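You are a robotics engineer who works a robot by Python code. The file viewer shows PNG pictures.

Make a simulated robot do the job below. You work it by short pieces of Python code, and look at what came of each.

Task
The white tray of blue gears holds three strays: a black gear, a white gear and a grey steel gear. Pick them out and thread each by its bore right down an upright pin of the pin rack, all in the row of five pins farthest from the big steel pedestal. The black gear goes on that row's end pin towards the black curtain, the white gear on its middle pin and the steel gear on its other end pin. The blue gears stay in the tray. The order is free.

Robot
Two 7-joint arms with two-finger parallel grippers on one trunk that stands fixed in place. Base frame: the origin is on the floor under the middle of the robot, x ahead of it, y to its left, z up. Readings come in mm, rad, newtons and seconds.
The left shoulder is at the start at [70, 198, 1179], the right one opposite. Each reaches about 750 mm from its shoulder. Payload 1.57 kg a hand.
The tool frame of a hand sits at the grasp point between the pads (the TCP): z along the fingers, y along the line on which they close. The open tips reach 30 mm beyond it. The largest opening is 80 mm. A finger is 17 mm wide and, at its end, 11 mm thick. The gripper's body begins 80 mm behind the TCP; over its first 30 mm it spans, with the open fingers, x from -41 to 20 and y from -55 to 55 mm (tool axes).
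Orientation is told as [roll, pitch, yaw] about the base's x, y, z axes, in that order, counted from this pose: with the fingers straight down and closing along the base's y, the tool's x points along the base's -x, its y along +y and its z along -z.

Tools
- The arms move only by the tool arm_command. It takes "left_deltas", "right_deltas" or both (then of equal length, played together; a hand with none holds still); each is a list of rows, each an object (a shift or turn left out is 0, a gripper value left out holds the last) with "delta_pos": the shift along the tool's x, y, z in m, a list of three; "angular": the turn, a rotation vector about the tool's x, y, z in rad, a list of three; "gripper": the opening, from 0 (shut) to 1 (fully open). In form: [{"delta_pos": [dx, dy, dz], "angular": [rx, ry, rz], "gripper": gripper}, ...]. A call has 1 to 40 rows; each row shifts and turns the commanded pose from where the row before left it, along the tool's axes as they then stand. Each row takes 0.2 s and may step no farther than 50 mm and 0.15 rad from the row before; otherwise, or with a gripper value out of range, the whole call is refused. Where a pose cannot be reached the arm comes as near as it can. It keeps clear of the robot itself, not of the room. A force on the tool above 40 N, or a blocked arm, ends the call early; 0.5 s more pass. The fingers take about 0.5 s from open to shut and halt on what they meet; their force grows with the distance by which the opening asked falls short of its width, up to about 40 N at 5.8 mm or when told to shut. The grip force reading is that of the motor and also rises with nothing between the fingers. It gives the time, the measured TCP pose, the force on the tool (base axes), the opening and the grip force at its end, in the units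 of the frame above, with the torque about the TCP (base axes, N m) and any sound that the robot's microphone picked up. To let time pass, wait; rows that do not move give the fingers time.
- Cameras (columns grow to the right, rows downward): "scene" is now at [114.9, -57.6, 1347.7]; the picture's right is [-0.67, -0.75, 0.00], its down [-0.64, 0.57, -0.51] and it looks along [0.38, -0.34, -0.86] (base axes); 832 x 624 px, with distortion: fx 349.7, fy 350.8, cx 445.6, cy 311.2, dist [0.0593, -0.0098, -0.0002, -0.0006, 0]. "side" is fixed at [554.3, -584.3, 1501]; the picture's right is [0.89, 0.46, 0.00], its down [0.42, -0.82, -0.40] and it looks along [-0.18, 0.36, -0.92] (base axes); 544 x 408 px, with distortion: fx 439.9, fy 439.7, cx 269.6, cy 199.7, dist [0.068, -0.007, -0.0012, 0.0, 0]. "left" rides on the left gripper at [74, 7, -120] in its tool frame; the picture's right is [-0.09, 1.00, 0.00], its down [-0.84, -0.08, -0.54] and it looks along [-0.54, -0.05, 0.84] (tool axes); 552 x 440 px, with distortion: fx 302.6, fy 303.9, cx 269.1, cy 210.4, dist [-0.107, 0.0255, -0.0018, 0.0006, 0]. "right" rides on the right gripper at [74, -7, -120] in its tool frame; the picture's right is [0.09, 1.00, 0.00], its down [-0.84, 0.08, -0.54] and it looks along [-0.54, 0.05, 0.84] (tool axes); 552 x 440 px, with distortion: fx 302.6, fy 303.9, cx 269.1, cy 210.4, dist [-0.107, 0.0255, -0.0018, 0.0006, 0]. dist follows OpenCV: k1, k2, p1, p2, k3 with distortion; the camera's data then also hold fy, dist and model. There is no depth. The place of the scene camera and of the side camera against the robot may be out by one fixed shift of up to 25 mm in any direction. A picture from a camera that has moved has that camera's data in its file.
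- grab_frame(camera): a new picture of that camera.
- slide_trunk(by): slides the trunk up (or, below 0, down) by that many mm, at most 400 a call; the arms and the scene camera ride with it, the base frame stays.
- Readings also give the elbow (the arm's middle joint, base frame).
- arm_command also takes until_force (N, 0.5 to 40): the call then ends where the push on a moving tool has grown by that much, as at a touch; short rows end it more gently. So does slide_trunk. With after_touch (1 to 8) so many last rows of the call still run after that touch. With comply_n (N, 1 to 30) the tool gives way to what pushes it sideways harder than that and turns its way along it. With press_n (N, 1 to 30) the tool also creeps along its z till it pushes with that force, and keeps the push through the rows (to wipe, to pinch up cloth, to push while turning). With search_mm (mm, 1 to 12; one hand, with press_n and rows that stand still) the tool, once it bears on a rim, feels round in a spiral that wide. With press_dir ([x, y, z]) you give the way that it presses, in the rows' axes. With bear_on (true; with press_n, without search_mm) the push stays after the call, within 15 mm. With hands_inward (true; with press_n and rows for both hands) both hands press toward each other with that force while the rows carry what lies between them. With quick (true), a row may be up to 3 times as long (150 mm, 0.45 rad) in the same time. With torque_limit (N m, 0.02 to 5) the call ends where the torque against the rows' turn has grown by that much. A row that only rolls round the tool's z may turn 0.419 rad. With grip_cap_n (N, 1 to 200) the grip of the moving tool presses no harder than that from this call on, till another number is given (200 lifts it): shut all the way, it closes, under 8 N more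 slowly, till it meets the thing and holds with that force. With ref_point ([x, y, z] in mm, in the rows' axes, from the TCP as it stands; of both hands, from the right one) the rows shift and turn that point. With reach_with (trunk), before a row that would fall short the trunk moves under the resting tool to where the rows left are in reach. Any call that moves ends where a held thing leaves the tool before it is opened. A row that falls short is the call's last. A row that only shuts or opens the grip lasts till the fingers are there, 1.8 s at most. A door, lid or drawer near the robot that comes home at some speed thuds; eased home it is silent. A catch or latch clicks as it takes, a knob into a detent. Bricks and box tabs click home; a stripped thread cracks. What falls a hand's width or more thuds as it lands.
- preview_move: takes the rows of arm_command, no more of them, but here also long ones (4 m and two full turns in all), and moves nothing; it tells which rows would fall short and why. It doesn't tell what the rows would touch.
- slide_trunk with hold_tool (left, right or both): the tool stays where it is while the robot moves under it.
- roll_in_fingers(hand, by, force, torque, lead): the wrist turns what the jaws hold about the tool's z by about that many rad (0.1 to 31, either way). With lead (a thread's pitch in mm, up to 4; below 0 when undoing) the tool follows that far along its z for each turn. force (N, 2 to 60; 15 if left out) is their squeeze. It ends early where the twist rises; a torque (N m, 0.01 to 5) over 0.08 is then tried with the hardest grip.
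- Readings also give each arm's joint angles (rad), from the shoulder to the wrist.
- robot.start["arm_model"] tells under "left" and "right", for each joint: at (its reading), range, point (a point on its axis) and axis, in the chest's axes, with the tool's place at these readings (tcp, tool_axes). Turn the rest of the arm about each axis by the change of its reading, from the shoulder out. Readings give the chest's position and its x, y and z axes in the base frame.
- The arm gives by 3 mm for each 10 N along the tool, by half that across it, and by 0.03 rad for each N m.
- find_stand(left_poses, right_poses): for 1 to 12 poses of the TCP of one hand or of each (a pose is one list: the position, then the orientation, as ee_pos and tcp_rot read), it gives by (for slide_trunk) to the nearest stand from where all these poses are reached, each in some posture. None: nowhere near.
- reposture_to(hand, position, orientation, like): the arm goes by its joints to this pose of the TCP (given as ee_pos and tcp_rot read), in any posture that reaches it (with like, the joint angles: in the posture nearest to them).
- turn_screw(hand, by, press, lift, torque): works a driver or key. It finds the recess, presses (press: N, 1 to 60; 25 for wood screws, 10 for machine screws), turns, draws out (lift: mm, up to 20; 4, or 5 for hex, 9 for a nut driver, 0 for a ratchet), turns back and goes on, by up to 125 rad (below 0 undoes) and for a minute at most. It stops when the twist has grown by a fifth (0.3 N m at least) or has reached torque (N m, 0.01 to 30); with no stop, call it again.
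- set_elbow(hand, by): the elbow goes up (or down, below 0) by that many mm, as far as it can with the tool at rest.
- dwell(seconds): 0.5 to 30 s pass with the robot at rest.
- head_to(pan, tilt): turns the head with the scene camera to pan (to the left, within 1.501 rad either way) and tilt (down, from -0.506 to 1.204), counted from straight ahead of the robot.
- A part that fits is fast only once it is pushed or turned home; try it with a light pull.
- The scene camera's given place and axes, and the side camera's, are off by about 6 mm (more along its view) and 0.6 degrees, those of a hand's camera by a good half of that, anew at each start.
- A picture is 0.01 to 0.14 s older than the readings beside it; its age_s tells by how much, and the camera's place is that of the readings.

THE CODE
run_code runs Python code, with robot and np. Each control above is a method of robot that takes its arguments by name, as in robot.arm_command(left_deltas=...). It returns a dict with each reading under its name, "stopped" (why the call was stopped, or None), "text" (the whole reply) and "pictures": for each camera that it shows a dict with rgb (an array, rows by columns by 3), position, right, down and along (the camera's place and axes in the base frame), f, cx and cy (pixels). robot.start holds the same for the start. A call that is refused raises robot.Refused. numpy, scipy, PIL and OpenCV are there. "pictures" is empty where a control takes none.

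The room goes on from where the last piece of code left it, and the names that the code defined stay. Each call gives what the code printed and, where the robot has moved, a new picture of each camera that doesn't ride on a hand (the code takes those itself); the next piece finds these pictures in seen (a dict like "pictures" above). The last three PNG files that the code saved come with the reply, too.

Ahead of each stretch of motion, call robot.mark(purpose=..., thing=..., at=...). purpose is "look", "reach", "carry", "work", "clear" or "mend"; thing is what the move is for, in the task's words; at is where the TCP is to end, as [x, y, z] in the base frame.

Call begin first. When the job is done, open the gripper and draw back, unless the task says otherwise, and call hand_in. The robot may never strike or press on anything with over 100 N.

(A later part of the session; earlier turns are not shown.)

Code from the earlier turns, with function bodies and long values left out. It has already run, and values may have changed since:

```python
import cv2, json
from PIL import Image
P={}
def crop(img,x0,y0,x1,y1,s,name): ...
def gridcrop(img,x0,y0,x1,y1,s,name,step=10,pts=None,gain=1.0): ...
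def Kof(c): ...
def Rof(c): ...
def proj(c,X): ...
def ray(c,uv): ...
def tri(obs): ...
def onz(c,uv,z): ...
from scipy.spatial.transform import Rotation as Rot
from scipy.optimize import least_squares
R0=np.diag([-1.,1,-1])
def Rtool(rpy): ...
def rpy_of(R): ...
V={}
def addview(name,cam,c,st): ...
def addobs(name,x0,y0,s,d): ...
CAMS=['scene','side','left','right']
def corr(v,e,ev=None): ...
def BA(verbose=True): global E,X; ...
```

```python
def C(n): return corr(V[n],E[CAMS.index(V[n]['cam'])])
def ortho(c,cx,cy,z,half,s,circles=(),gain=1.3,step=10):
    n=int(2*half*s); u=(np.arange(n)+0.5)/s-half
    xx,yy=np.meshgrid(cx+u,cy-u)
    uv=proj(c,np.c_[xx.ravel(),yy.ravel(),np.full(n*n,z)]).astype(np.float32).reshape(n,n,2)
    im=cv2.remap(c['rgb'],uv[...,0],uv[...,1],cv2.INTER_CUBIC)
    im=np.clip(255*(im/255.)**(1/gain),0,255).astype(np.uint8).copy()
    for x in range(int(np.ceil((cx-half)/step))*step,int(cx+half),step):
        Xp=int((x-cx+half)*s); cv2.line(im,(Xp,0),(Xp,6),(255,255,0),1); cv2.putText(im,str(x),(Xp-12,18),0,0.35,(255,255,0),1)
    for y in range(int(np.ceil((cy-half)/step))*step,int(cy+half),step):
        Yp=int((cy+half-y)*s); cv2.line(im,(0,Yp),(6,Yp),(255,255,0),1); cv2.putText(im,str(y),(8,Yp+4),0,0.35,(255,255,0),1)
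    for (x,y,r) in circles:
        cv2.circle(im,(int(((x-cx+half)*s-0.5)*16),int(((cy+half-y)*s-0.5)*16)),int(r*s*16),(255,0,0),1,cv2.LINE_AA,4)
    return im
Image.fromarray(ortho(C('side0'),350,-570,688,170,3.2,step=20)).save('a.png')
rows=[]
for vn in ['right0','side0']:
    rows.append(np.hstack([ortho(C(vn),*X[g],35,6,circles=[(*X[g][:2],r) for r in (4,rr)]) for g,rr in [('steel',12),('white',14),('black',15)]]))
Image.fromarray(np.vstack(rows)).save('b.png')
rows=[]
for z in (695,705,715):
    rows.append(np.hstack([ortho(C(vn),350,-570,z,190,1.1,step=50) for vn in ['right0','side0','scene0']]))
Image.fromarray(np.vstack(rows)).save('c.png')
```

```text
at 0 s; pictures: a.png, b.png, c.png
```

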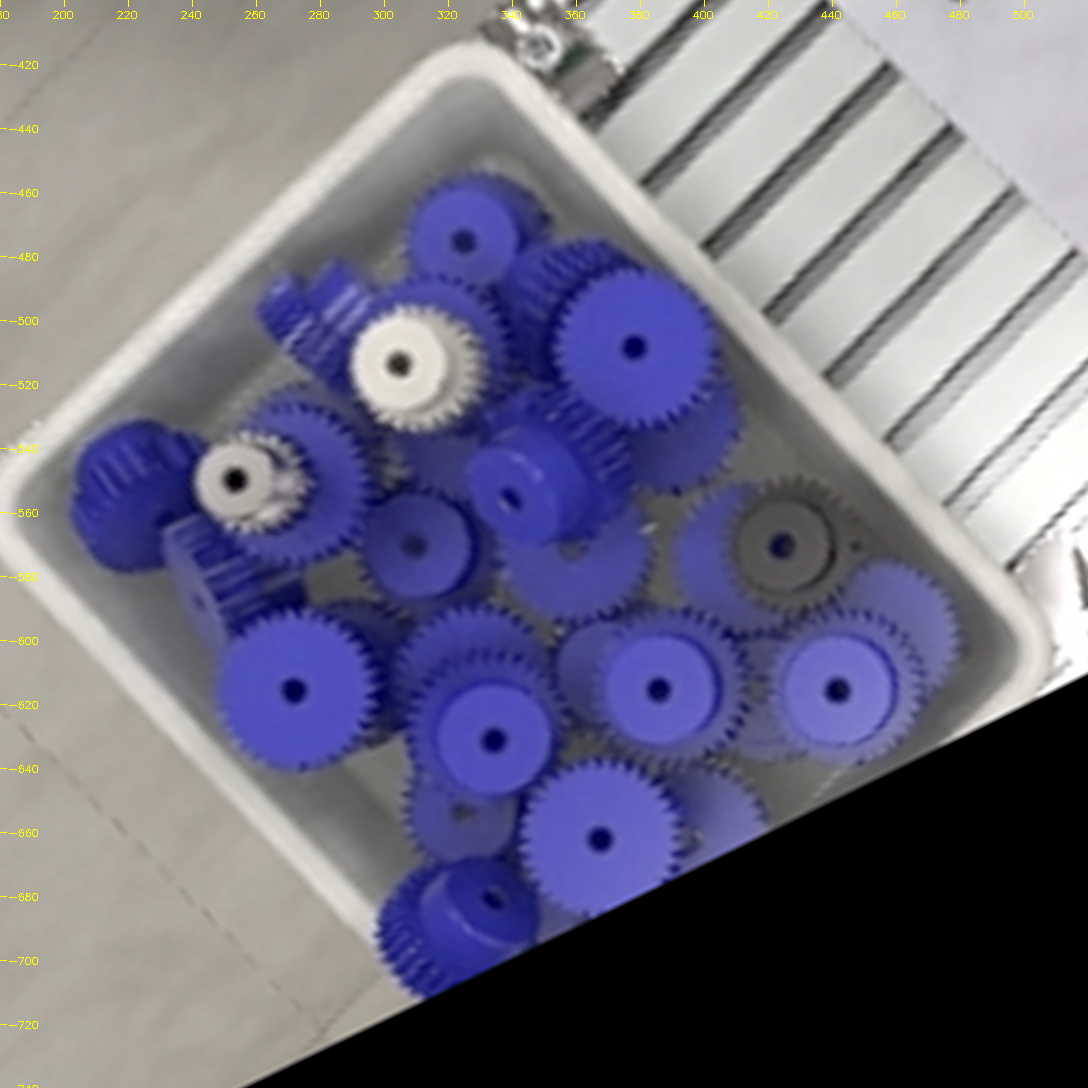

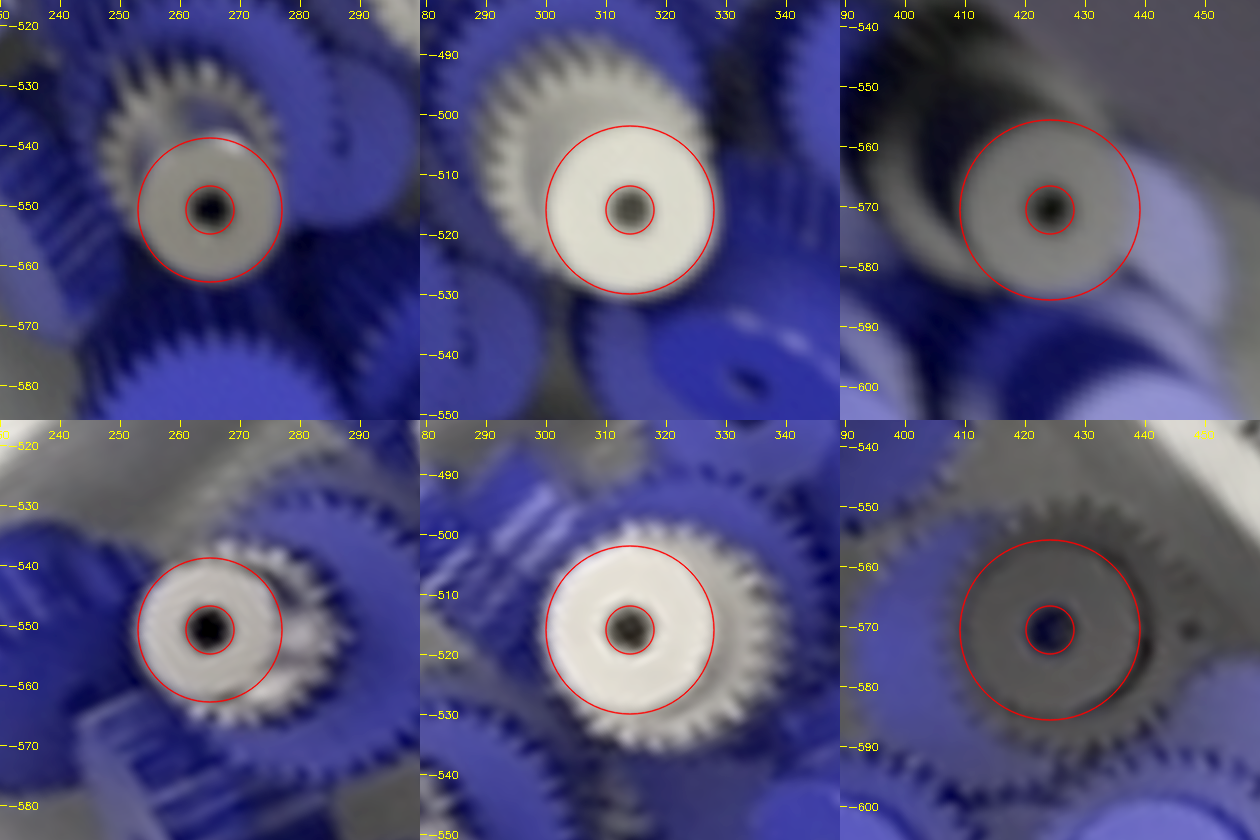

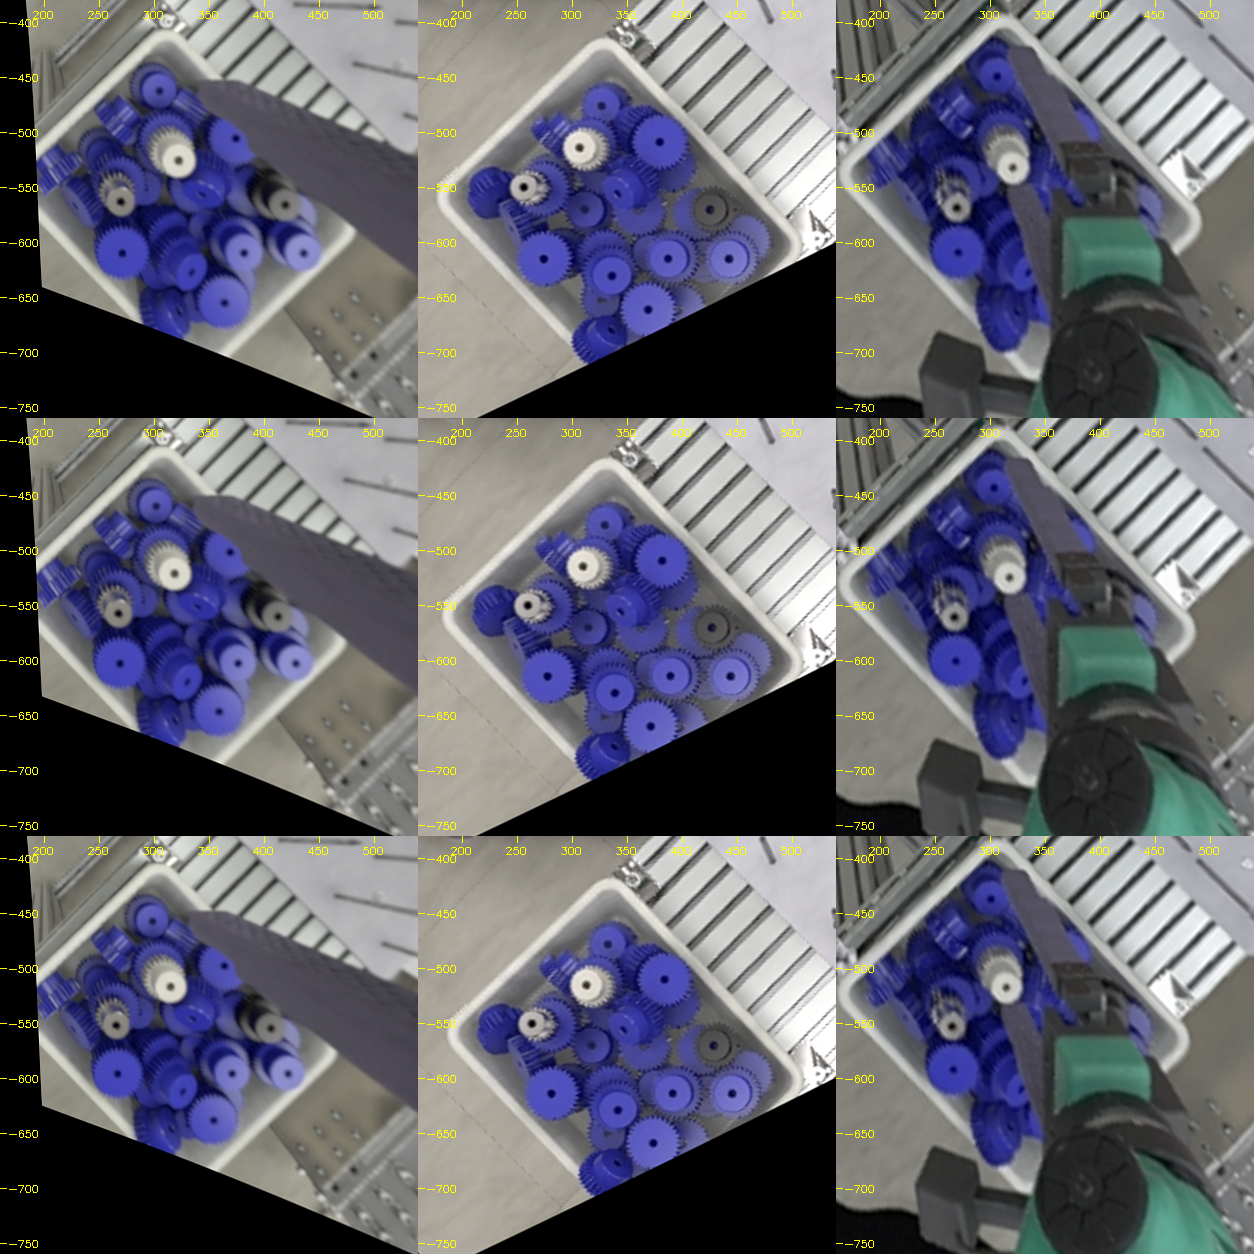

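```python
ST=robot.start
def pose(st=None,h='right'):
    st=st or ST
    return np.array(st[h+'_ee_pos'],float),Rtool(st[h+'_tcp_rot'])
def rows_from(p,R,wps):
    out=[]
    for w in wps:
        p2,R2=np.array(w[0],float),w[1]
        r={'delta_pos':(R.T@(p2-p)/1000).tolist(),'angular':Rot.from_matrix(R.T@R2).as_rotvec().tolist()}
        if len(w)>2 and w[2] is not None: r['gripper']=float(w[2])
        out.append(r);p,R=p2,R2
    return out
def Ry(d): return Rtool([0,0,np.radians(d)])
for yaw in (-30,-45):
    poses=[]
    for g,pn in [('black','00'),('white','02'),('steel','04')]:
        poses+= [[*X[g][:2],X[g][2]+17,0,0,np.radians(yaw)],[*X['t'+pn][:2],800,0,0,np.radians(yaw)],[*X['t'+pn][:2],675,0,0,np.radians(yaw)]]
    print(robot.find_stand(right_poses=[[float(a) for a in p] for p in poses])['text'])
for dz in (180,230):
    R=Ry(-35);w=[]
    for g,pn in [('black','00'),('white','02'),('steel','04')]:
        w+=[([*X[g][:2],800+dz],R),([*X[g][:2],X[g][2]+17+dz],R),([*X[g][:2],800+dz],R),([*X['t'+pn][:2],800+dz],R),([*X['t'+pn][:2],675+dz],R),([*X['t'+pn][:2],800+dz],R)]
    print(dz,robot.preview_move(right_deltas=rows_from(*pose(),w))['text'])
```

```text
by: None
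by: None
180 every row is in reach
230 every row is in reach
at 0 s; pictures: scene, side
```

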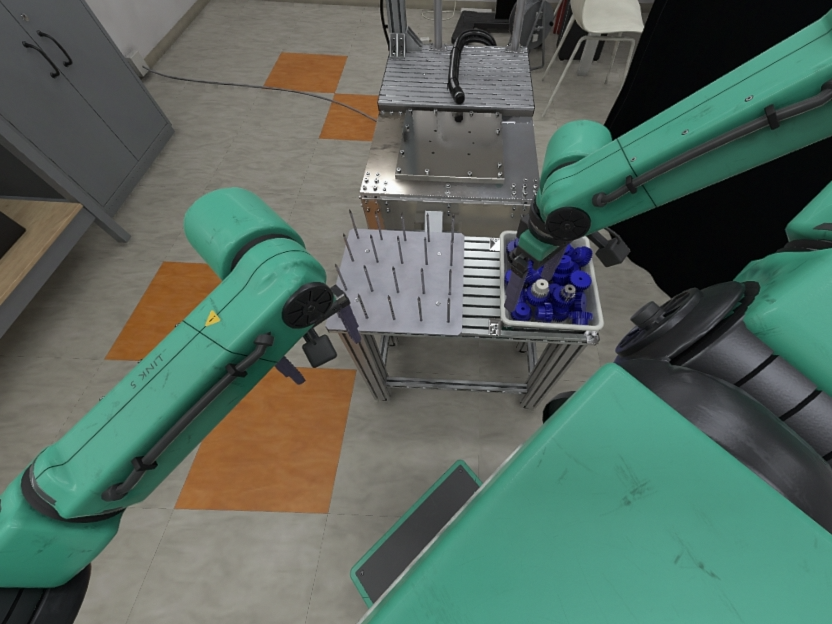

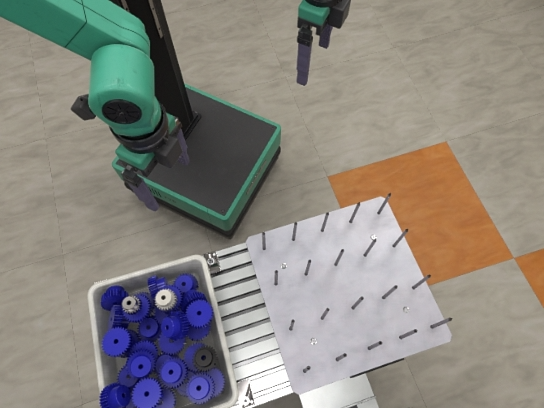

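```python
M=robot.start['arm_model']
def fk(q,h='right'):
    m=M[h];R=np.eye(3);t=np.zeros(3);pts=[];axs=[]
    for i in range(7):
        p=R@np.array(m['point'][i])+t;a=R@np.array(m['axis'][i]);a/=np.linalg.norm(a);pts.append(p);axs.append(a)
        Ri=Rot.from_rotvec(a*(q[i]-m['at'][i])).as_matrix();R=Ri@R;t=Ri@(t-p)+p
    return R@np.array(m['tcp'])+t,R@np.array(m['tool_axes']).T,np.array(pts),np.array(axs)
for e in (0.035,0.2,0.4,0.6,0.8,1.0):
    q=np.array(M['right']['at']);q[3]=e;pts=fk(q)[2];print(e,np.linalg.norm(pts[5]-pts[1]))
yaw=np.radians(-35)
for g,pn in [('black','00'),('white','02'),('steel','04')]:
    for p in [[*X[g][:2],X[g][2]+17,0,0,yaw],[*X['t'+pn][:2],800,0,0,yaw],[*X['t'+pn][:2],675,0,0,yaw]]:
        print(g,np.array(p),robot.find_stand(right_poses=[[float(a) for a in p]])['text'])
for dz in (180,210,240):
  for ex in (0,6,12):
    R=Ry(-35);t=X['t04'][:2]+[ex,0]
    w=[([*X['steel'][:2],800+dz],R),([*t,800+dz],R),([*t,740+dz],R),([*t,672+dz],R),([*t,800+dz],R)]
    print(dz,ex,robot.preview_move(right_deltas=rows_from(*pose(),w))['text'])
```

```text
0.035 539.8655853585682
0.2 546.1988750531234
0.4 548.9288144086321
0.6 546.2136651191297
0.8 538.0811539271637
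1.0 524.6144026350804
black [ 424.09 -570.64  704.78    0.      0.     -0.61] by: -200.0
black [ 419.81 -330.83  800.      0.      0.     -0.61] by: 0.0
black [ 419.81 -330.83  675.      0.      0.     -0.61] by: -100.0
white [ 313.98 -515.91  734.74    0.      0.     -0.61] by: -100.0
white [ 511.19 -239.99  800.      0.      0.     -0.61] by: -100.0
white [ 511.19 -239.99  675.      0.      0.     -0.61] by: -300.0
steel [ 264.88 -550.78  734.88    0.      0.     -0.61] by: -100.0
steel [ 602.17 -148.48  800.      0.      0.     -0.61] by: None
steel [ 602.17 -148.48  675.      0.      0.     -0.61] by: None
180 0 every row is in reach
180 6 every row is in reach
180 12 right hand would fall short: row 4 (row 4: the arm is stretched; short by 36.0 mm and 0.0 rad; another posture of the arm reaches the last pose; with reach_with the robot looks for a place from which the rows are in reach)
210 0 every row is in reach
210 6 every row is in reach
210 12 every row is in reach
240 0 every row is in reach
240 6 every row is in reach
240 12 every row is in reach
at 0 s; pictures: scene, side
```

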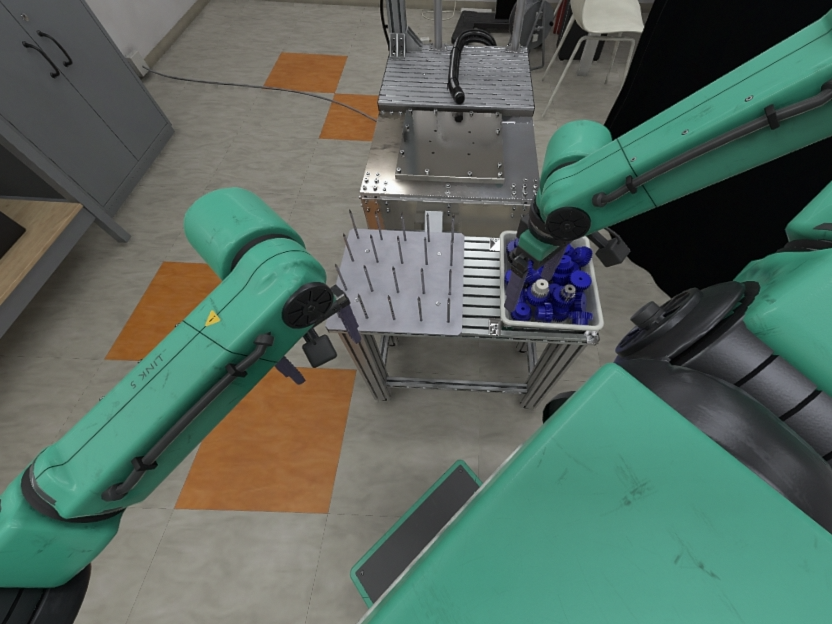

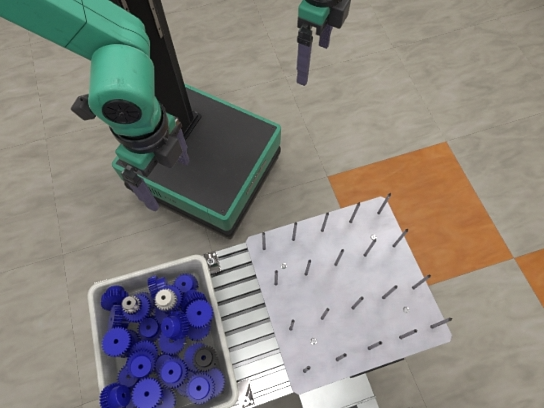

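```python
def show(r):
    print('t',r['time'],'pos',r['right_ee_pos'],'rot',r['right_tcp_rot'],'F',r['right_force'],'T',r['right_wrist_torque'],'gap',r['right_finger_gap'],'gf',r['right_grip_force'],'stopped',r['stopped'])
    for l in r['text'].split('\n'):
        if not l.startswith(('left_','right_','time','trunk','chest','head')): print('  >',l)
def cmd(rows,**k):
    global ST
    r=robot.arm_command(right_deltas=rows,**k);ST=r;show(r);return r
def path(pts,R2,grip=None,vmax=38,blend=30,p0=None,gfrac=(0,1),nmin=2):
    p,R=pose()
    if p0 is not None: p=np.array(p0,float)
    Q=[p]+[np.array(a,float) for a in pts];D=[Q[0]]
    for i in range(1,len(Q)-1):
        a,b,c=Q[i-1],Q[i],Q[i+1];l1=np.linalg.norm(b-a);l2=np.linalg.norm(c-b)
        s=b+(a-b)/l1*min(blend,l1/2);e=b+(c-b)/l2*min(blend*1.5,l2/2)
        D+=[(1-t)**2*s+2*t*(1-t)*b+t*t*e for t in np.linspace(0,1,12)]
    D=np.array(D+[Q[-1]]);L=np.r_[0,np.cumsum(np.linalg.norm(np.diff(D,axis=0),axis=1))]
    rv=Rot.from_matrix(R.T@R2).as_rotvec()
    n=max(nmin,int(np.ceil(max(L[-1]*1.5/vmax,np.linalg.norm(rv)*1.5/0.12))))
    w=[];g0=ST['right_finger_gap']/80
    for i in range(1,n+1):
        t=i/n;s=3*t*t-2*t**3
        g=None
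        if grip is not None and t>=gfrac[0]: g=grip
        w.append(([np.interp(s*L[-1],L,D[:,k]) for k in range(3)],R@Rot.from_rotvec(rv*s).as_matrix(),g))
    return rows_from(p,R,w)
def snap(name,cam='right'):
    r=robot.grab_frame(camera=cam);addview(name,cam,r['pictures'][cam],r if cam+'_ee_pos' in r else ST);return V[name]['c']
RW=Ry(-35)
tgt=[*X['white'][:2],790]
robot.mark(purpose='reach',thing='white gear',at=[float(X['white'][0]),float(X['white'][1]),735.])
cmd(path([tgt],RW,grip=46/80))
ST=robot.slide_trunk(by=-230,hold_tool='right');print(ST['text'])
c=snap('r1');gridcrop(c['rgb'],0,0,552,440,2,'a.png',step=50,pts=proj(C('r1'),[X[k] for k in X]))
```

```text
t 2.9 pos [313.5, -514.7, 792.0] rot [0.001, -0.003, -0.61] F [0.2, 1.1, -0.1] T [-0.02, 0.0, 0.01] gap 45.7 gf 0.1 stopped None
  > right joints allow a turn about the tool's z of: [2.269, -3.665]
time: 6.7
left_ee_pos: [384.5, -59.4, 698.3]
left_tcp_rot: [0.002, 0.002, 0.002]
left_force: [-0.8, 0.5, 0.2]
left_wrist_torque: [0.02, -0.02, -0.03]
left_finger_gap: 80.3
left_grip_force: 0.1
left_joint angles: [1.03, 0.154, -1.248, 1.85, 1.093, -1.908, 1.527]
left_elbow: [291.5, 210.8, 825.6]
right_ee_pos: [314.7, -513.8, 793.1]
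right_tcp_rot: [0.001, -0.003, -0.61]
right_force: [-0.7, 0.6, -0.6]
right_wrist_torque: [0.0, -0.01, 0.01]
right_finger_gap: 45.7
right_grip_force: 0.1
right_joint angles: [0.3, 2.241, -0.606, 1.88, 2.147, -1.203, 0.506]
right_elbow: [50.4, -405.8, 1092.8]
trunk travel left (down, up): [-523.0, 417.0]
chest position: [2.7, -2.0, 948.3]
chest axes: [[1.0, 0.0, -0.002], [0.0, 1.0, 0.0017], [0.002, -0.0017, 1.0]]
head pan, tilt: [-0.73, 1.03]
at 7 s; pictures: scene, side, a.png
```

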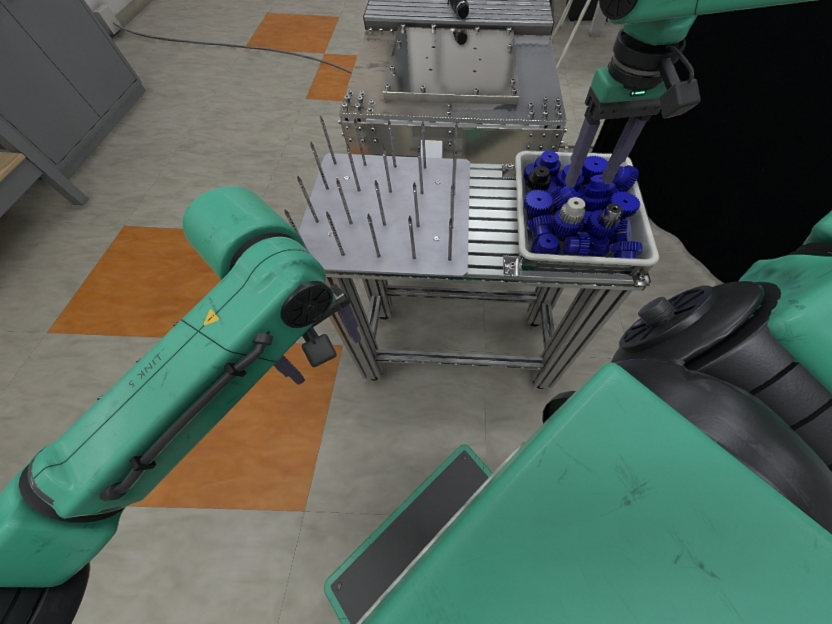

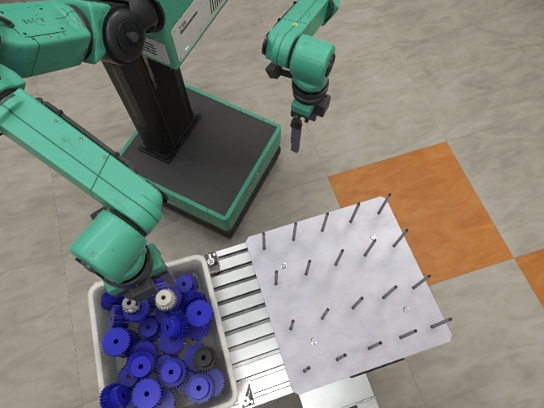

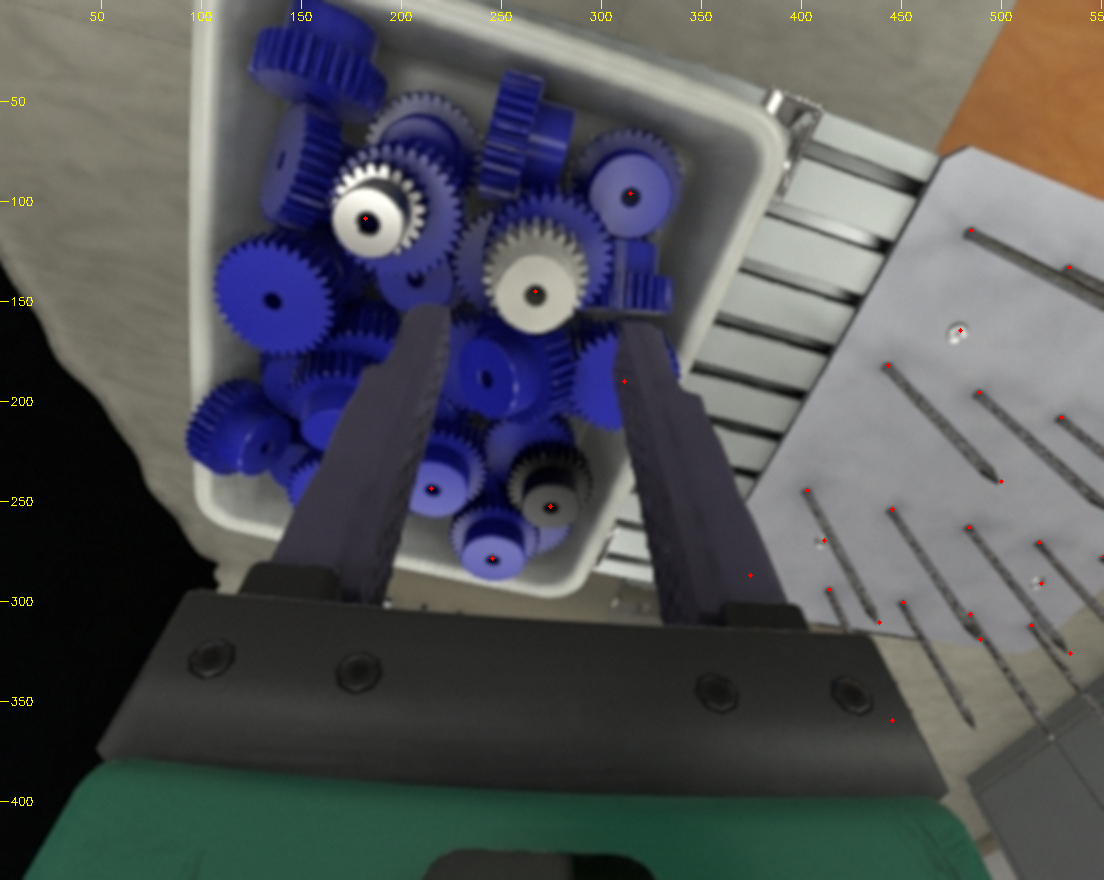

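```python
def snapavg(name,cam='right',n=4):
    ims=[]
    for i in range(n):
        r=robot.grab_frame(camera=cam);ims.append(r['pictures'][cam]['rgb'].astype(float))
    c=dict(r['pictures'][cam]);c['rgb']=np.mean(ims,0).round().astype(np.uint8)
    addview(name,cam,c,r if 'right_ee_pos' in r else ST);return c
c=snapavg('r1');print(c['position'],V['r1']['p'],V['r1']['R'].T@(c['position']-V['r1']['p']))
print(robot.grab_frame(camera='right')['text'])
gridcrop(c['rgb'],160,80,380,300,5,'a.png',gain=1.3)
gridcrop(c['rgb'],380,100,552,380,4,'b.png')
c=snapavg('sc1','scene')
gridcrop(c['rgb'],275,105,475,280,6,'c.png')
```

```text
[ 249.8 -478.5  913.4] [ 314.7 -513.8  793.1] [  73.06   -8.12 -120.53]
taken
at 7 s; pictures: a.png, b.png, c.png
```

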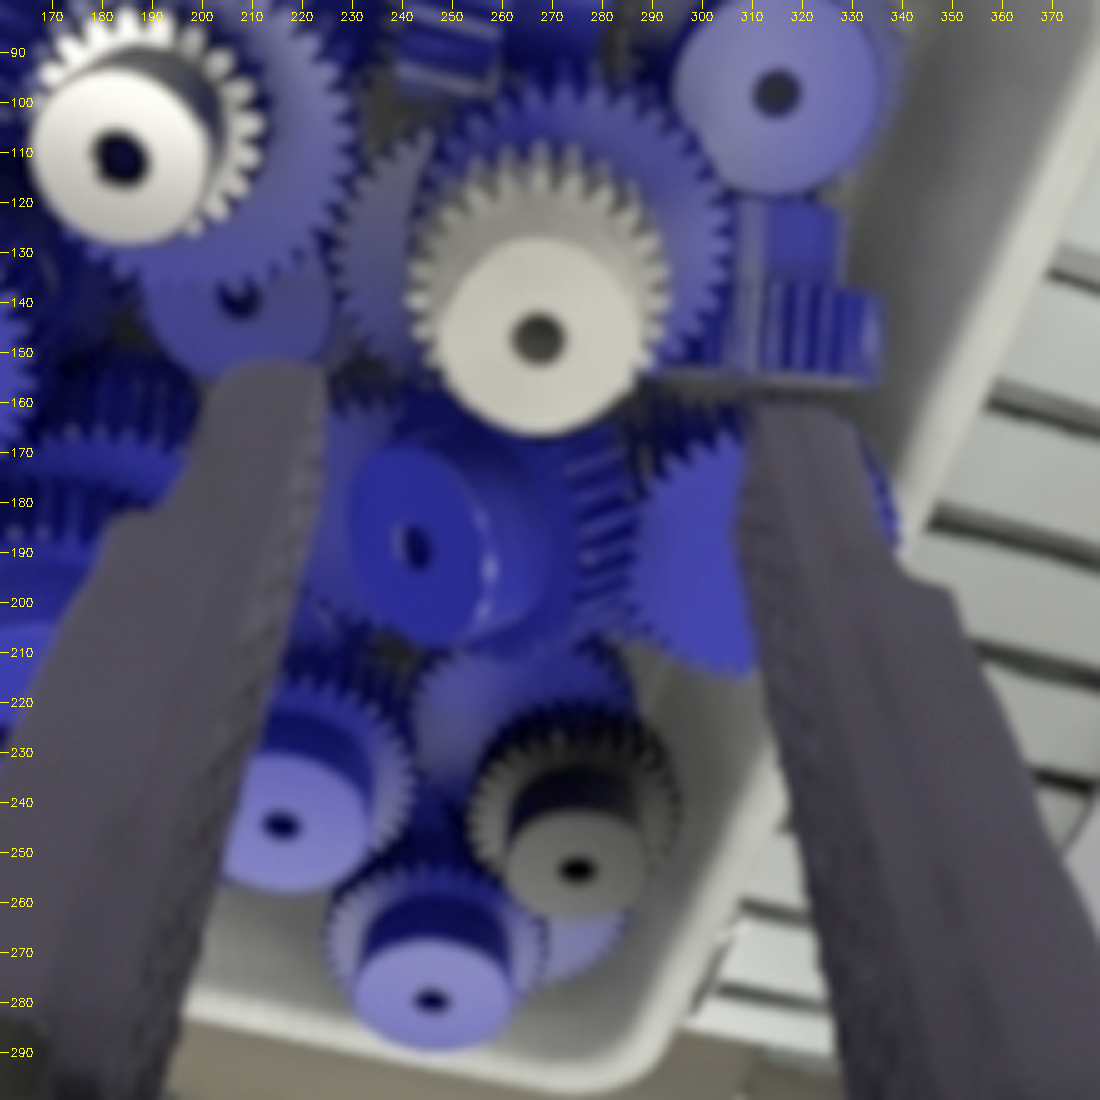

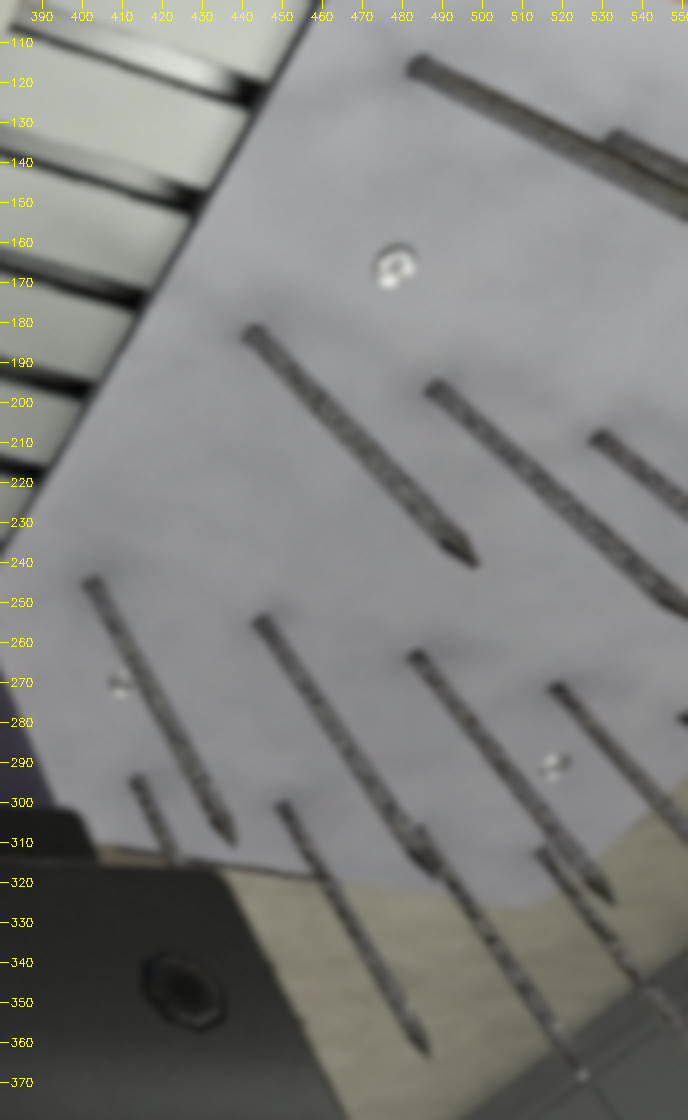

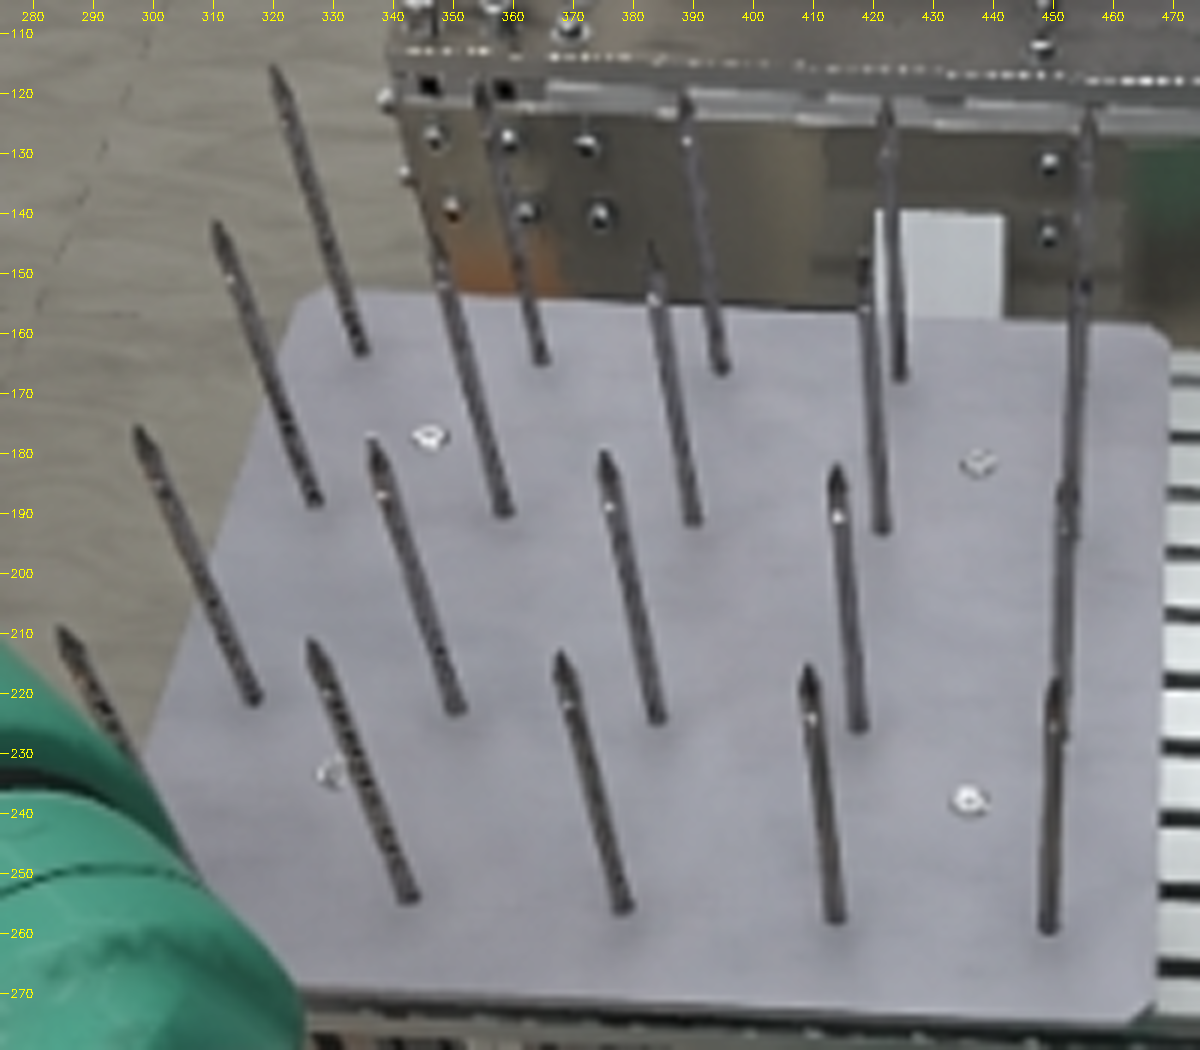

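```python
addobs('r1',160,80,5,dict(steel=(121,159),white=(539,339),black=(577,870),g1=(776,93),g3=(281,825),g4=(432,1000)))
addobs('r1',380,100,4,dict(b00=(418,66),b10=(253,334),b11=(436,389),b12=(600,438),b20=(92,583),b21=(261,622),b22=(416,657),b23=(556,689),b30=(136,781),b31=(282,807),b33=(541,852),t10=(479,567),t20=(236,847),t22=(614,905),t31=(430,1057),s0=(395,266),s1=(121,685),s3=(554,766)))
addobs('sc1',275,105,6,dict(b00=(1048,927),b01=(836,917),b02=(623,907),b03=(408,897),b11=(858,727),b12=(657,718),b13=(456,709),b14=(253,700),b21=(882,529),b22=(693,520),b23=(504,511),b24=(315,501),b31=(900,377),b32=(721,369),b33=(541,360),b34=(361,351),
 t01=(807,662),t02=(559,649),t03=(310,637),t04=(59,624),t11=(836,461),t12=(603,448),t13=(371,436),t14=(136,423),t24=(214,219),t34=(272,63),s0=(969,800),s1=(978,463),s3=(430,436)))
for n in ('right0','r1'):
    v=V[n];print(n,v['R'].T@(v['c']['position']-v['p']));print(np.round(Rof(v['c'])@v['R'],4).tolist())
BA()
for n in ('white','black','steel','t00','t02','t04','b00'): print(n,X[n])
for st in (robot.start,ST):
    p,R,_,_=fk(st['right_joint angles']);A=np.array(st['chest axes']).T
    print(A@p+st['chest position'],st['right_ee_pos'],rpy_of(A@R)*1000,st['right_tcp_rot'])
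```

```text
right0 [  74.75   -5.56 -121.8 ]
[[0.0942, 0.9955, 0.0026], [-0.8361, 0.0806, -0.5426], [-0.5404, 0.0489, 0.84]]
r1 [  73.06   -8.12 -120.53]
[[0.0906, 0.9959, -0.0008], [-0.8362, 0.0757, -0.5431], [-0.5408, 0.0499, 0.8397]]
scene0 rms 0.19212619579613513 max 0.7405897550072496
side0 rms 0.2139764584240585 max 0.9524365896696168
left0 rms 0.21364742909540896 max 0.5838260469334102
right0 rms 0.2637310459268042 max 1.067860786881738
r1 rms 10.603393507801835 max 40.668186111974876
sc1 rms 0.15937589175587621 max 0.47524190145560397
[[-11.7   -7.84  -5.71  -0.37  -8.61  -0.61]
 [ 13.58 -14.63  -9.     2.58   4.74  -2.78]
 [ -2.48   1.94   2.64  -1.78  -5.5    8.13]
 [ -1.73   0.39  -0.29   3.55   1.97   2.36]]
white [ 316.47 -520.26  714.85]
black [ 427.45 -575.39  684.38]
steel [ 267.09 -555.47  715.01]
t00 [ 422.4  -333.55  728.56]
t02 [ 514.28 -242.01  728.38]
t04 [ 605.82 -149.59  728.24]
b00 [ 422.26 -333.52  625.76]
[ 276.61 -368.22  908.36] [276.6, -370.7, 906.5] [-0.67 -0.89 -1.24] [0.004, 0.003, -0.002]
[ 312.86 -513.44  794.36] [314.7, -513.8, 793.1] [   2.21   -3.62 -611.59] [0.001, -0.003, -0.61]
at 7 s; pictures: none, as the robot has not moved
```

```python
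o=V['r1']['obs'];o['b34']=o.pop('b33');o['b32']=o.pop('b31');o['b31']=o.pop('b30');o['t32']=o.pop('t31')
def fproj(c,Xs):
    R=np.array([c['right'],c['down'],c['along']]);Xc=(Xs-c['position'])@R.T;x=Xc[:,0]/Xc[:,2];y=Xc[:,1]/Xc[:,2]
    k1,k2,p1,p2,k3=c['dist'];r2=x*x+y*y;d=1+k1*r2+k2*r2*r2
    return np.c_[c['f']*(x*d+2*p1*x*y+p2*(r2+2*x*x))+c['cx'],c['fy']*(y*d+p1*(r2+2*y*y)+2*p2*x*y)+c['cy']]
def BA(verbose=True,sp=0.7,sr=2.0):
    global E,X,EV,COV
    names=sorted({k for v in V.values() for k in v['obs']})
    names=[n for n in names if sum(n in v['obs'] for v in V.values())>=2]
    X0=np.array([tri([(v['c'],v['obs'][n]) for v in V.values() if n in v['obs']])[0] for n in names])
    idx={n:i for i,n in enumerate(names)};vs=[n for n in V if V[n]['obs']];o=24+6*len(vs)
    def f(x,rep=False):
        E=x[:24].reshape(4,6);ev=x[24:o].reshape(-1,6);Xs=x[o:].reshape(-1,3);r=[]
        for j,vn in enumerate(vs):
            v=V[vn];ks=[k for k in v['obs'] if k in idx]
            c=corr(v,E[CAMS.index(v['cam'])],ev[j])
            d=fproj(c,Xs[[idx[k] for k in ks]])-np.array([v['obs'][k] for k in ks])
            if rep: print(vn,'rms %.2f max %.2f'%(np.sqrt((d**2).mean()),np.abs(d).max()),ks[np.abs(d).max(1).argmax()],ev[j])
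            r+=[d.ravel()/0.3,ev[j,:3]/sp,ev[j,3:]/sr]
        for i in range(4):
            r.append(E[i,:3]/(14 if i<2 else 2.2)); r.append(E[i,3:]/(7 if i<2 else 4))
        bz=np.array([Xs[idx[n],2] for n in names if n[0]=='b' and n[1].isdigit()]); r.append((bz-bz.mean())/0.3)
        tz=np.array([Xs[idx[n],2] for n in names if n[0]=='t' and n[1].isdigit()]); r.append((tz-tz.mean())/0.4)
        for n in names:
            if n[0]=='t' and 'b'+n[1:] in idx: r.append((Xs[idx[n],:2]-Xs[idx['b'+n[1:]],:2])/0.2)
        r+=[g(E) for g in EXTRA]
        return np.concatenate(r)
    s=least_squares(f,np.r_[np.zeros(o),X0.ravel()],loss='soft_l1',f_scale=3)
    f(s.x,verbose);E=s.x[:24].reshape(4,6);X=dict(zip(names,s.x[o:].reshape(-1,3)));EV=dict(zip(vs,s.x[24:o].reshape(-1,6)))
    sd=np.sqrt(np.diag(np.linalg.inv(s.jac.T@s.jac)));COV=dict(zip(names,sd[o:].reshape(-1,3)))
    if verbose: print(E,sd[18:24])
EXTRA=[]
def C(n): return corr(V[n],E[CAMS.index(V[n]['cam'])],EV.get(n))
for sp,sr in ((0.05,0.1),(0.7,2.0)):
    BA(sp=sp,sr=sr)
    for n in ('white','black','steel','t00','t02','t04','b00'): print(n,X[n],COV[n])
    print('pitch',np.linalg.norm(X['b04']-X['b00'])/4,'shift',Rof(V['scene0']['c']).T@E[0,:3],Rof(V['side0']['c']).T@E[1,:3])
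# finger outline check
def fingers(vn,gap,c=None):
    v=V[vn];pts=[]
    for sy in(-1,1):
        for sx in(-1,1):
            for z in (30,20,0,-20,-40,-60): pts.append(v['p']+v['R']@[8.5*sx,sy*gap/2,z])
        pts.append(v['p']+v['R']@[8.5,sy*(gap/2+11),30])
    return proj(c or C(vn),pts)
gridcrop(V['r1']['c']['rgb'],140,130,400,330,5,'a.png',pts=fingers('r1',45.7),gain=1.6)
gridcrop(V['right0']['c']['rgb'],100,130,440,330,4,'b.png',pts=fingers('right0',80),gain=1.6)
```

```text
scene0 rms 0.18 max 0.66 s2 [-0.    0.01 -0.    0.04  0.03  0.01]
side0 rms 0.17 max 0.80 s1 [ 0.  0.  0.  0.  0. -0.]
left0 rms 0.17 max 0.46 t10 [ 0. -0. -0. -0. -0.  0.]
right0 rms 0.19 max 0.89 s2 [ 0.    0.    0.01  0.02  0.   -0.  ]
r1 rms 0.21 max 0.76 s1 [-0.   -0.   -0.01 -0.01 -0.    0.01]
sc1 rms 0.13 max 0.38 b14 [ 0.   -0.01  0.   -0.04 -0.03 -0.01]
[[-13.85  -6.57  -6.7   -1.16 -10.05  -2.22]
 [ 13.84 -14.91  -9.91   1.59   4.15  -4.64]
 [ -0.62   2.44   2.42  -1.73  -4.31   6.64]
 [ -1.39  -1.08  -0.84   7.06   0.49   1.68]] [0.58 1.04 1.41 1.05 1.43 1.98]
white [ 316.   -519.22  714.92] [0.66 0.73 1.88]
black [ 427.11 -574.39  684.71] [0.87 0.97 1.83]
steel [ 266.62 -554.32  715.15] [0.54 0.73 1.93]
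t00 [ 422.48 -332.43  728.72] [0.82 0.91 1.72]
t02 [ 514.64 -240.77  728.47] [1.04 1.13 1.73]
t04 [ 606.51 -148.46  728.15] [1.29 1.36 1.73]
b00 [ 422.28 -332.35  625.77] [0.82 0.9  1.75]
pitch 65.08246926344532 shift [10.89  8.85  9.12] [ 7.9  14.95 15.04]
scene0 rms 0.17 max 0.66 s2 [-0.05  0.3   0.05  0.5  -0.4  -0.15]
side0 rms 0.17 max 0.79 s1 [ 0.02  0.04  0.03  0.08  0.32 -0.34]
left0 rms 0.17 max 0.48 t10 [ 0.24 -0.12 -0.09 -0.3  -0.71  1.28]
right0 rms 0.20 max 0.82 s2 [ 0.01  0.14 -0.13  1.43  0.59  0.32]
r1 rms 0.19 max 0.77 s1 [-0.29 -0.09  0.17 -0.02 -0.65 -0.07]
sc1 rms 0.12 max 0.37 b14 [ 0.08 -0.27 -0.03 -0.71 -0.41 -0.  ]
[[-14.62  -5.68  -5.3   -2.55 -11.16  -1.92]
 [ 13.02 -15.64  -7.26   0.96   3.95  -4.2 ]
 [ -0.95   1.63   2.13  -1.22  -2.89   5.53]
 [ -0.77  -1.34  -1.32   6.21  -0.25   1.01]] [1.25 1.44 1.6  1.73 1.98 2.37]
white [ 315.28 -517.96  716.18] [1.49 1.44 2.23]
black [ 425.89 -572.83  686.1 ] [1.76 1.65 2.25]
steel [ 266.1  -552.91  716.38] [1.43 1.52 2.27]
t00 [ 421.34 -331.8   730.06] [1.61 1.4  2.07]
t02 [ 513.08 -240.51  729.83] [1.89 1.58 2.08]
t04 [ 604.45 -148.69  729.46] [2.23 1.84 2.08]
b00 [ 421.14 -331.73  627.72] [1.62 1.4  2.34]
pitch 64.76976616513899 shift [11.36  9.46  7.45] [ 6.39 16.11 12.9 ]
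at 7 s; pictures: a.png, b.png
```

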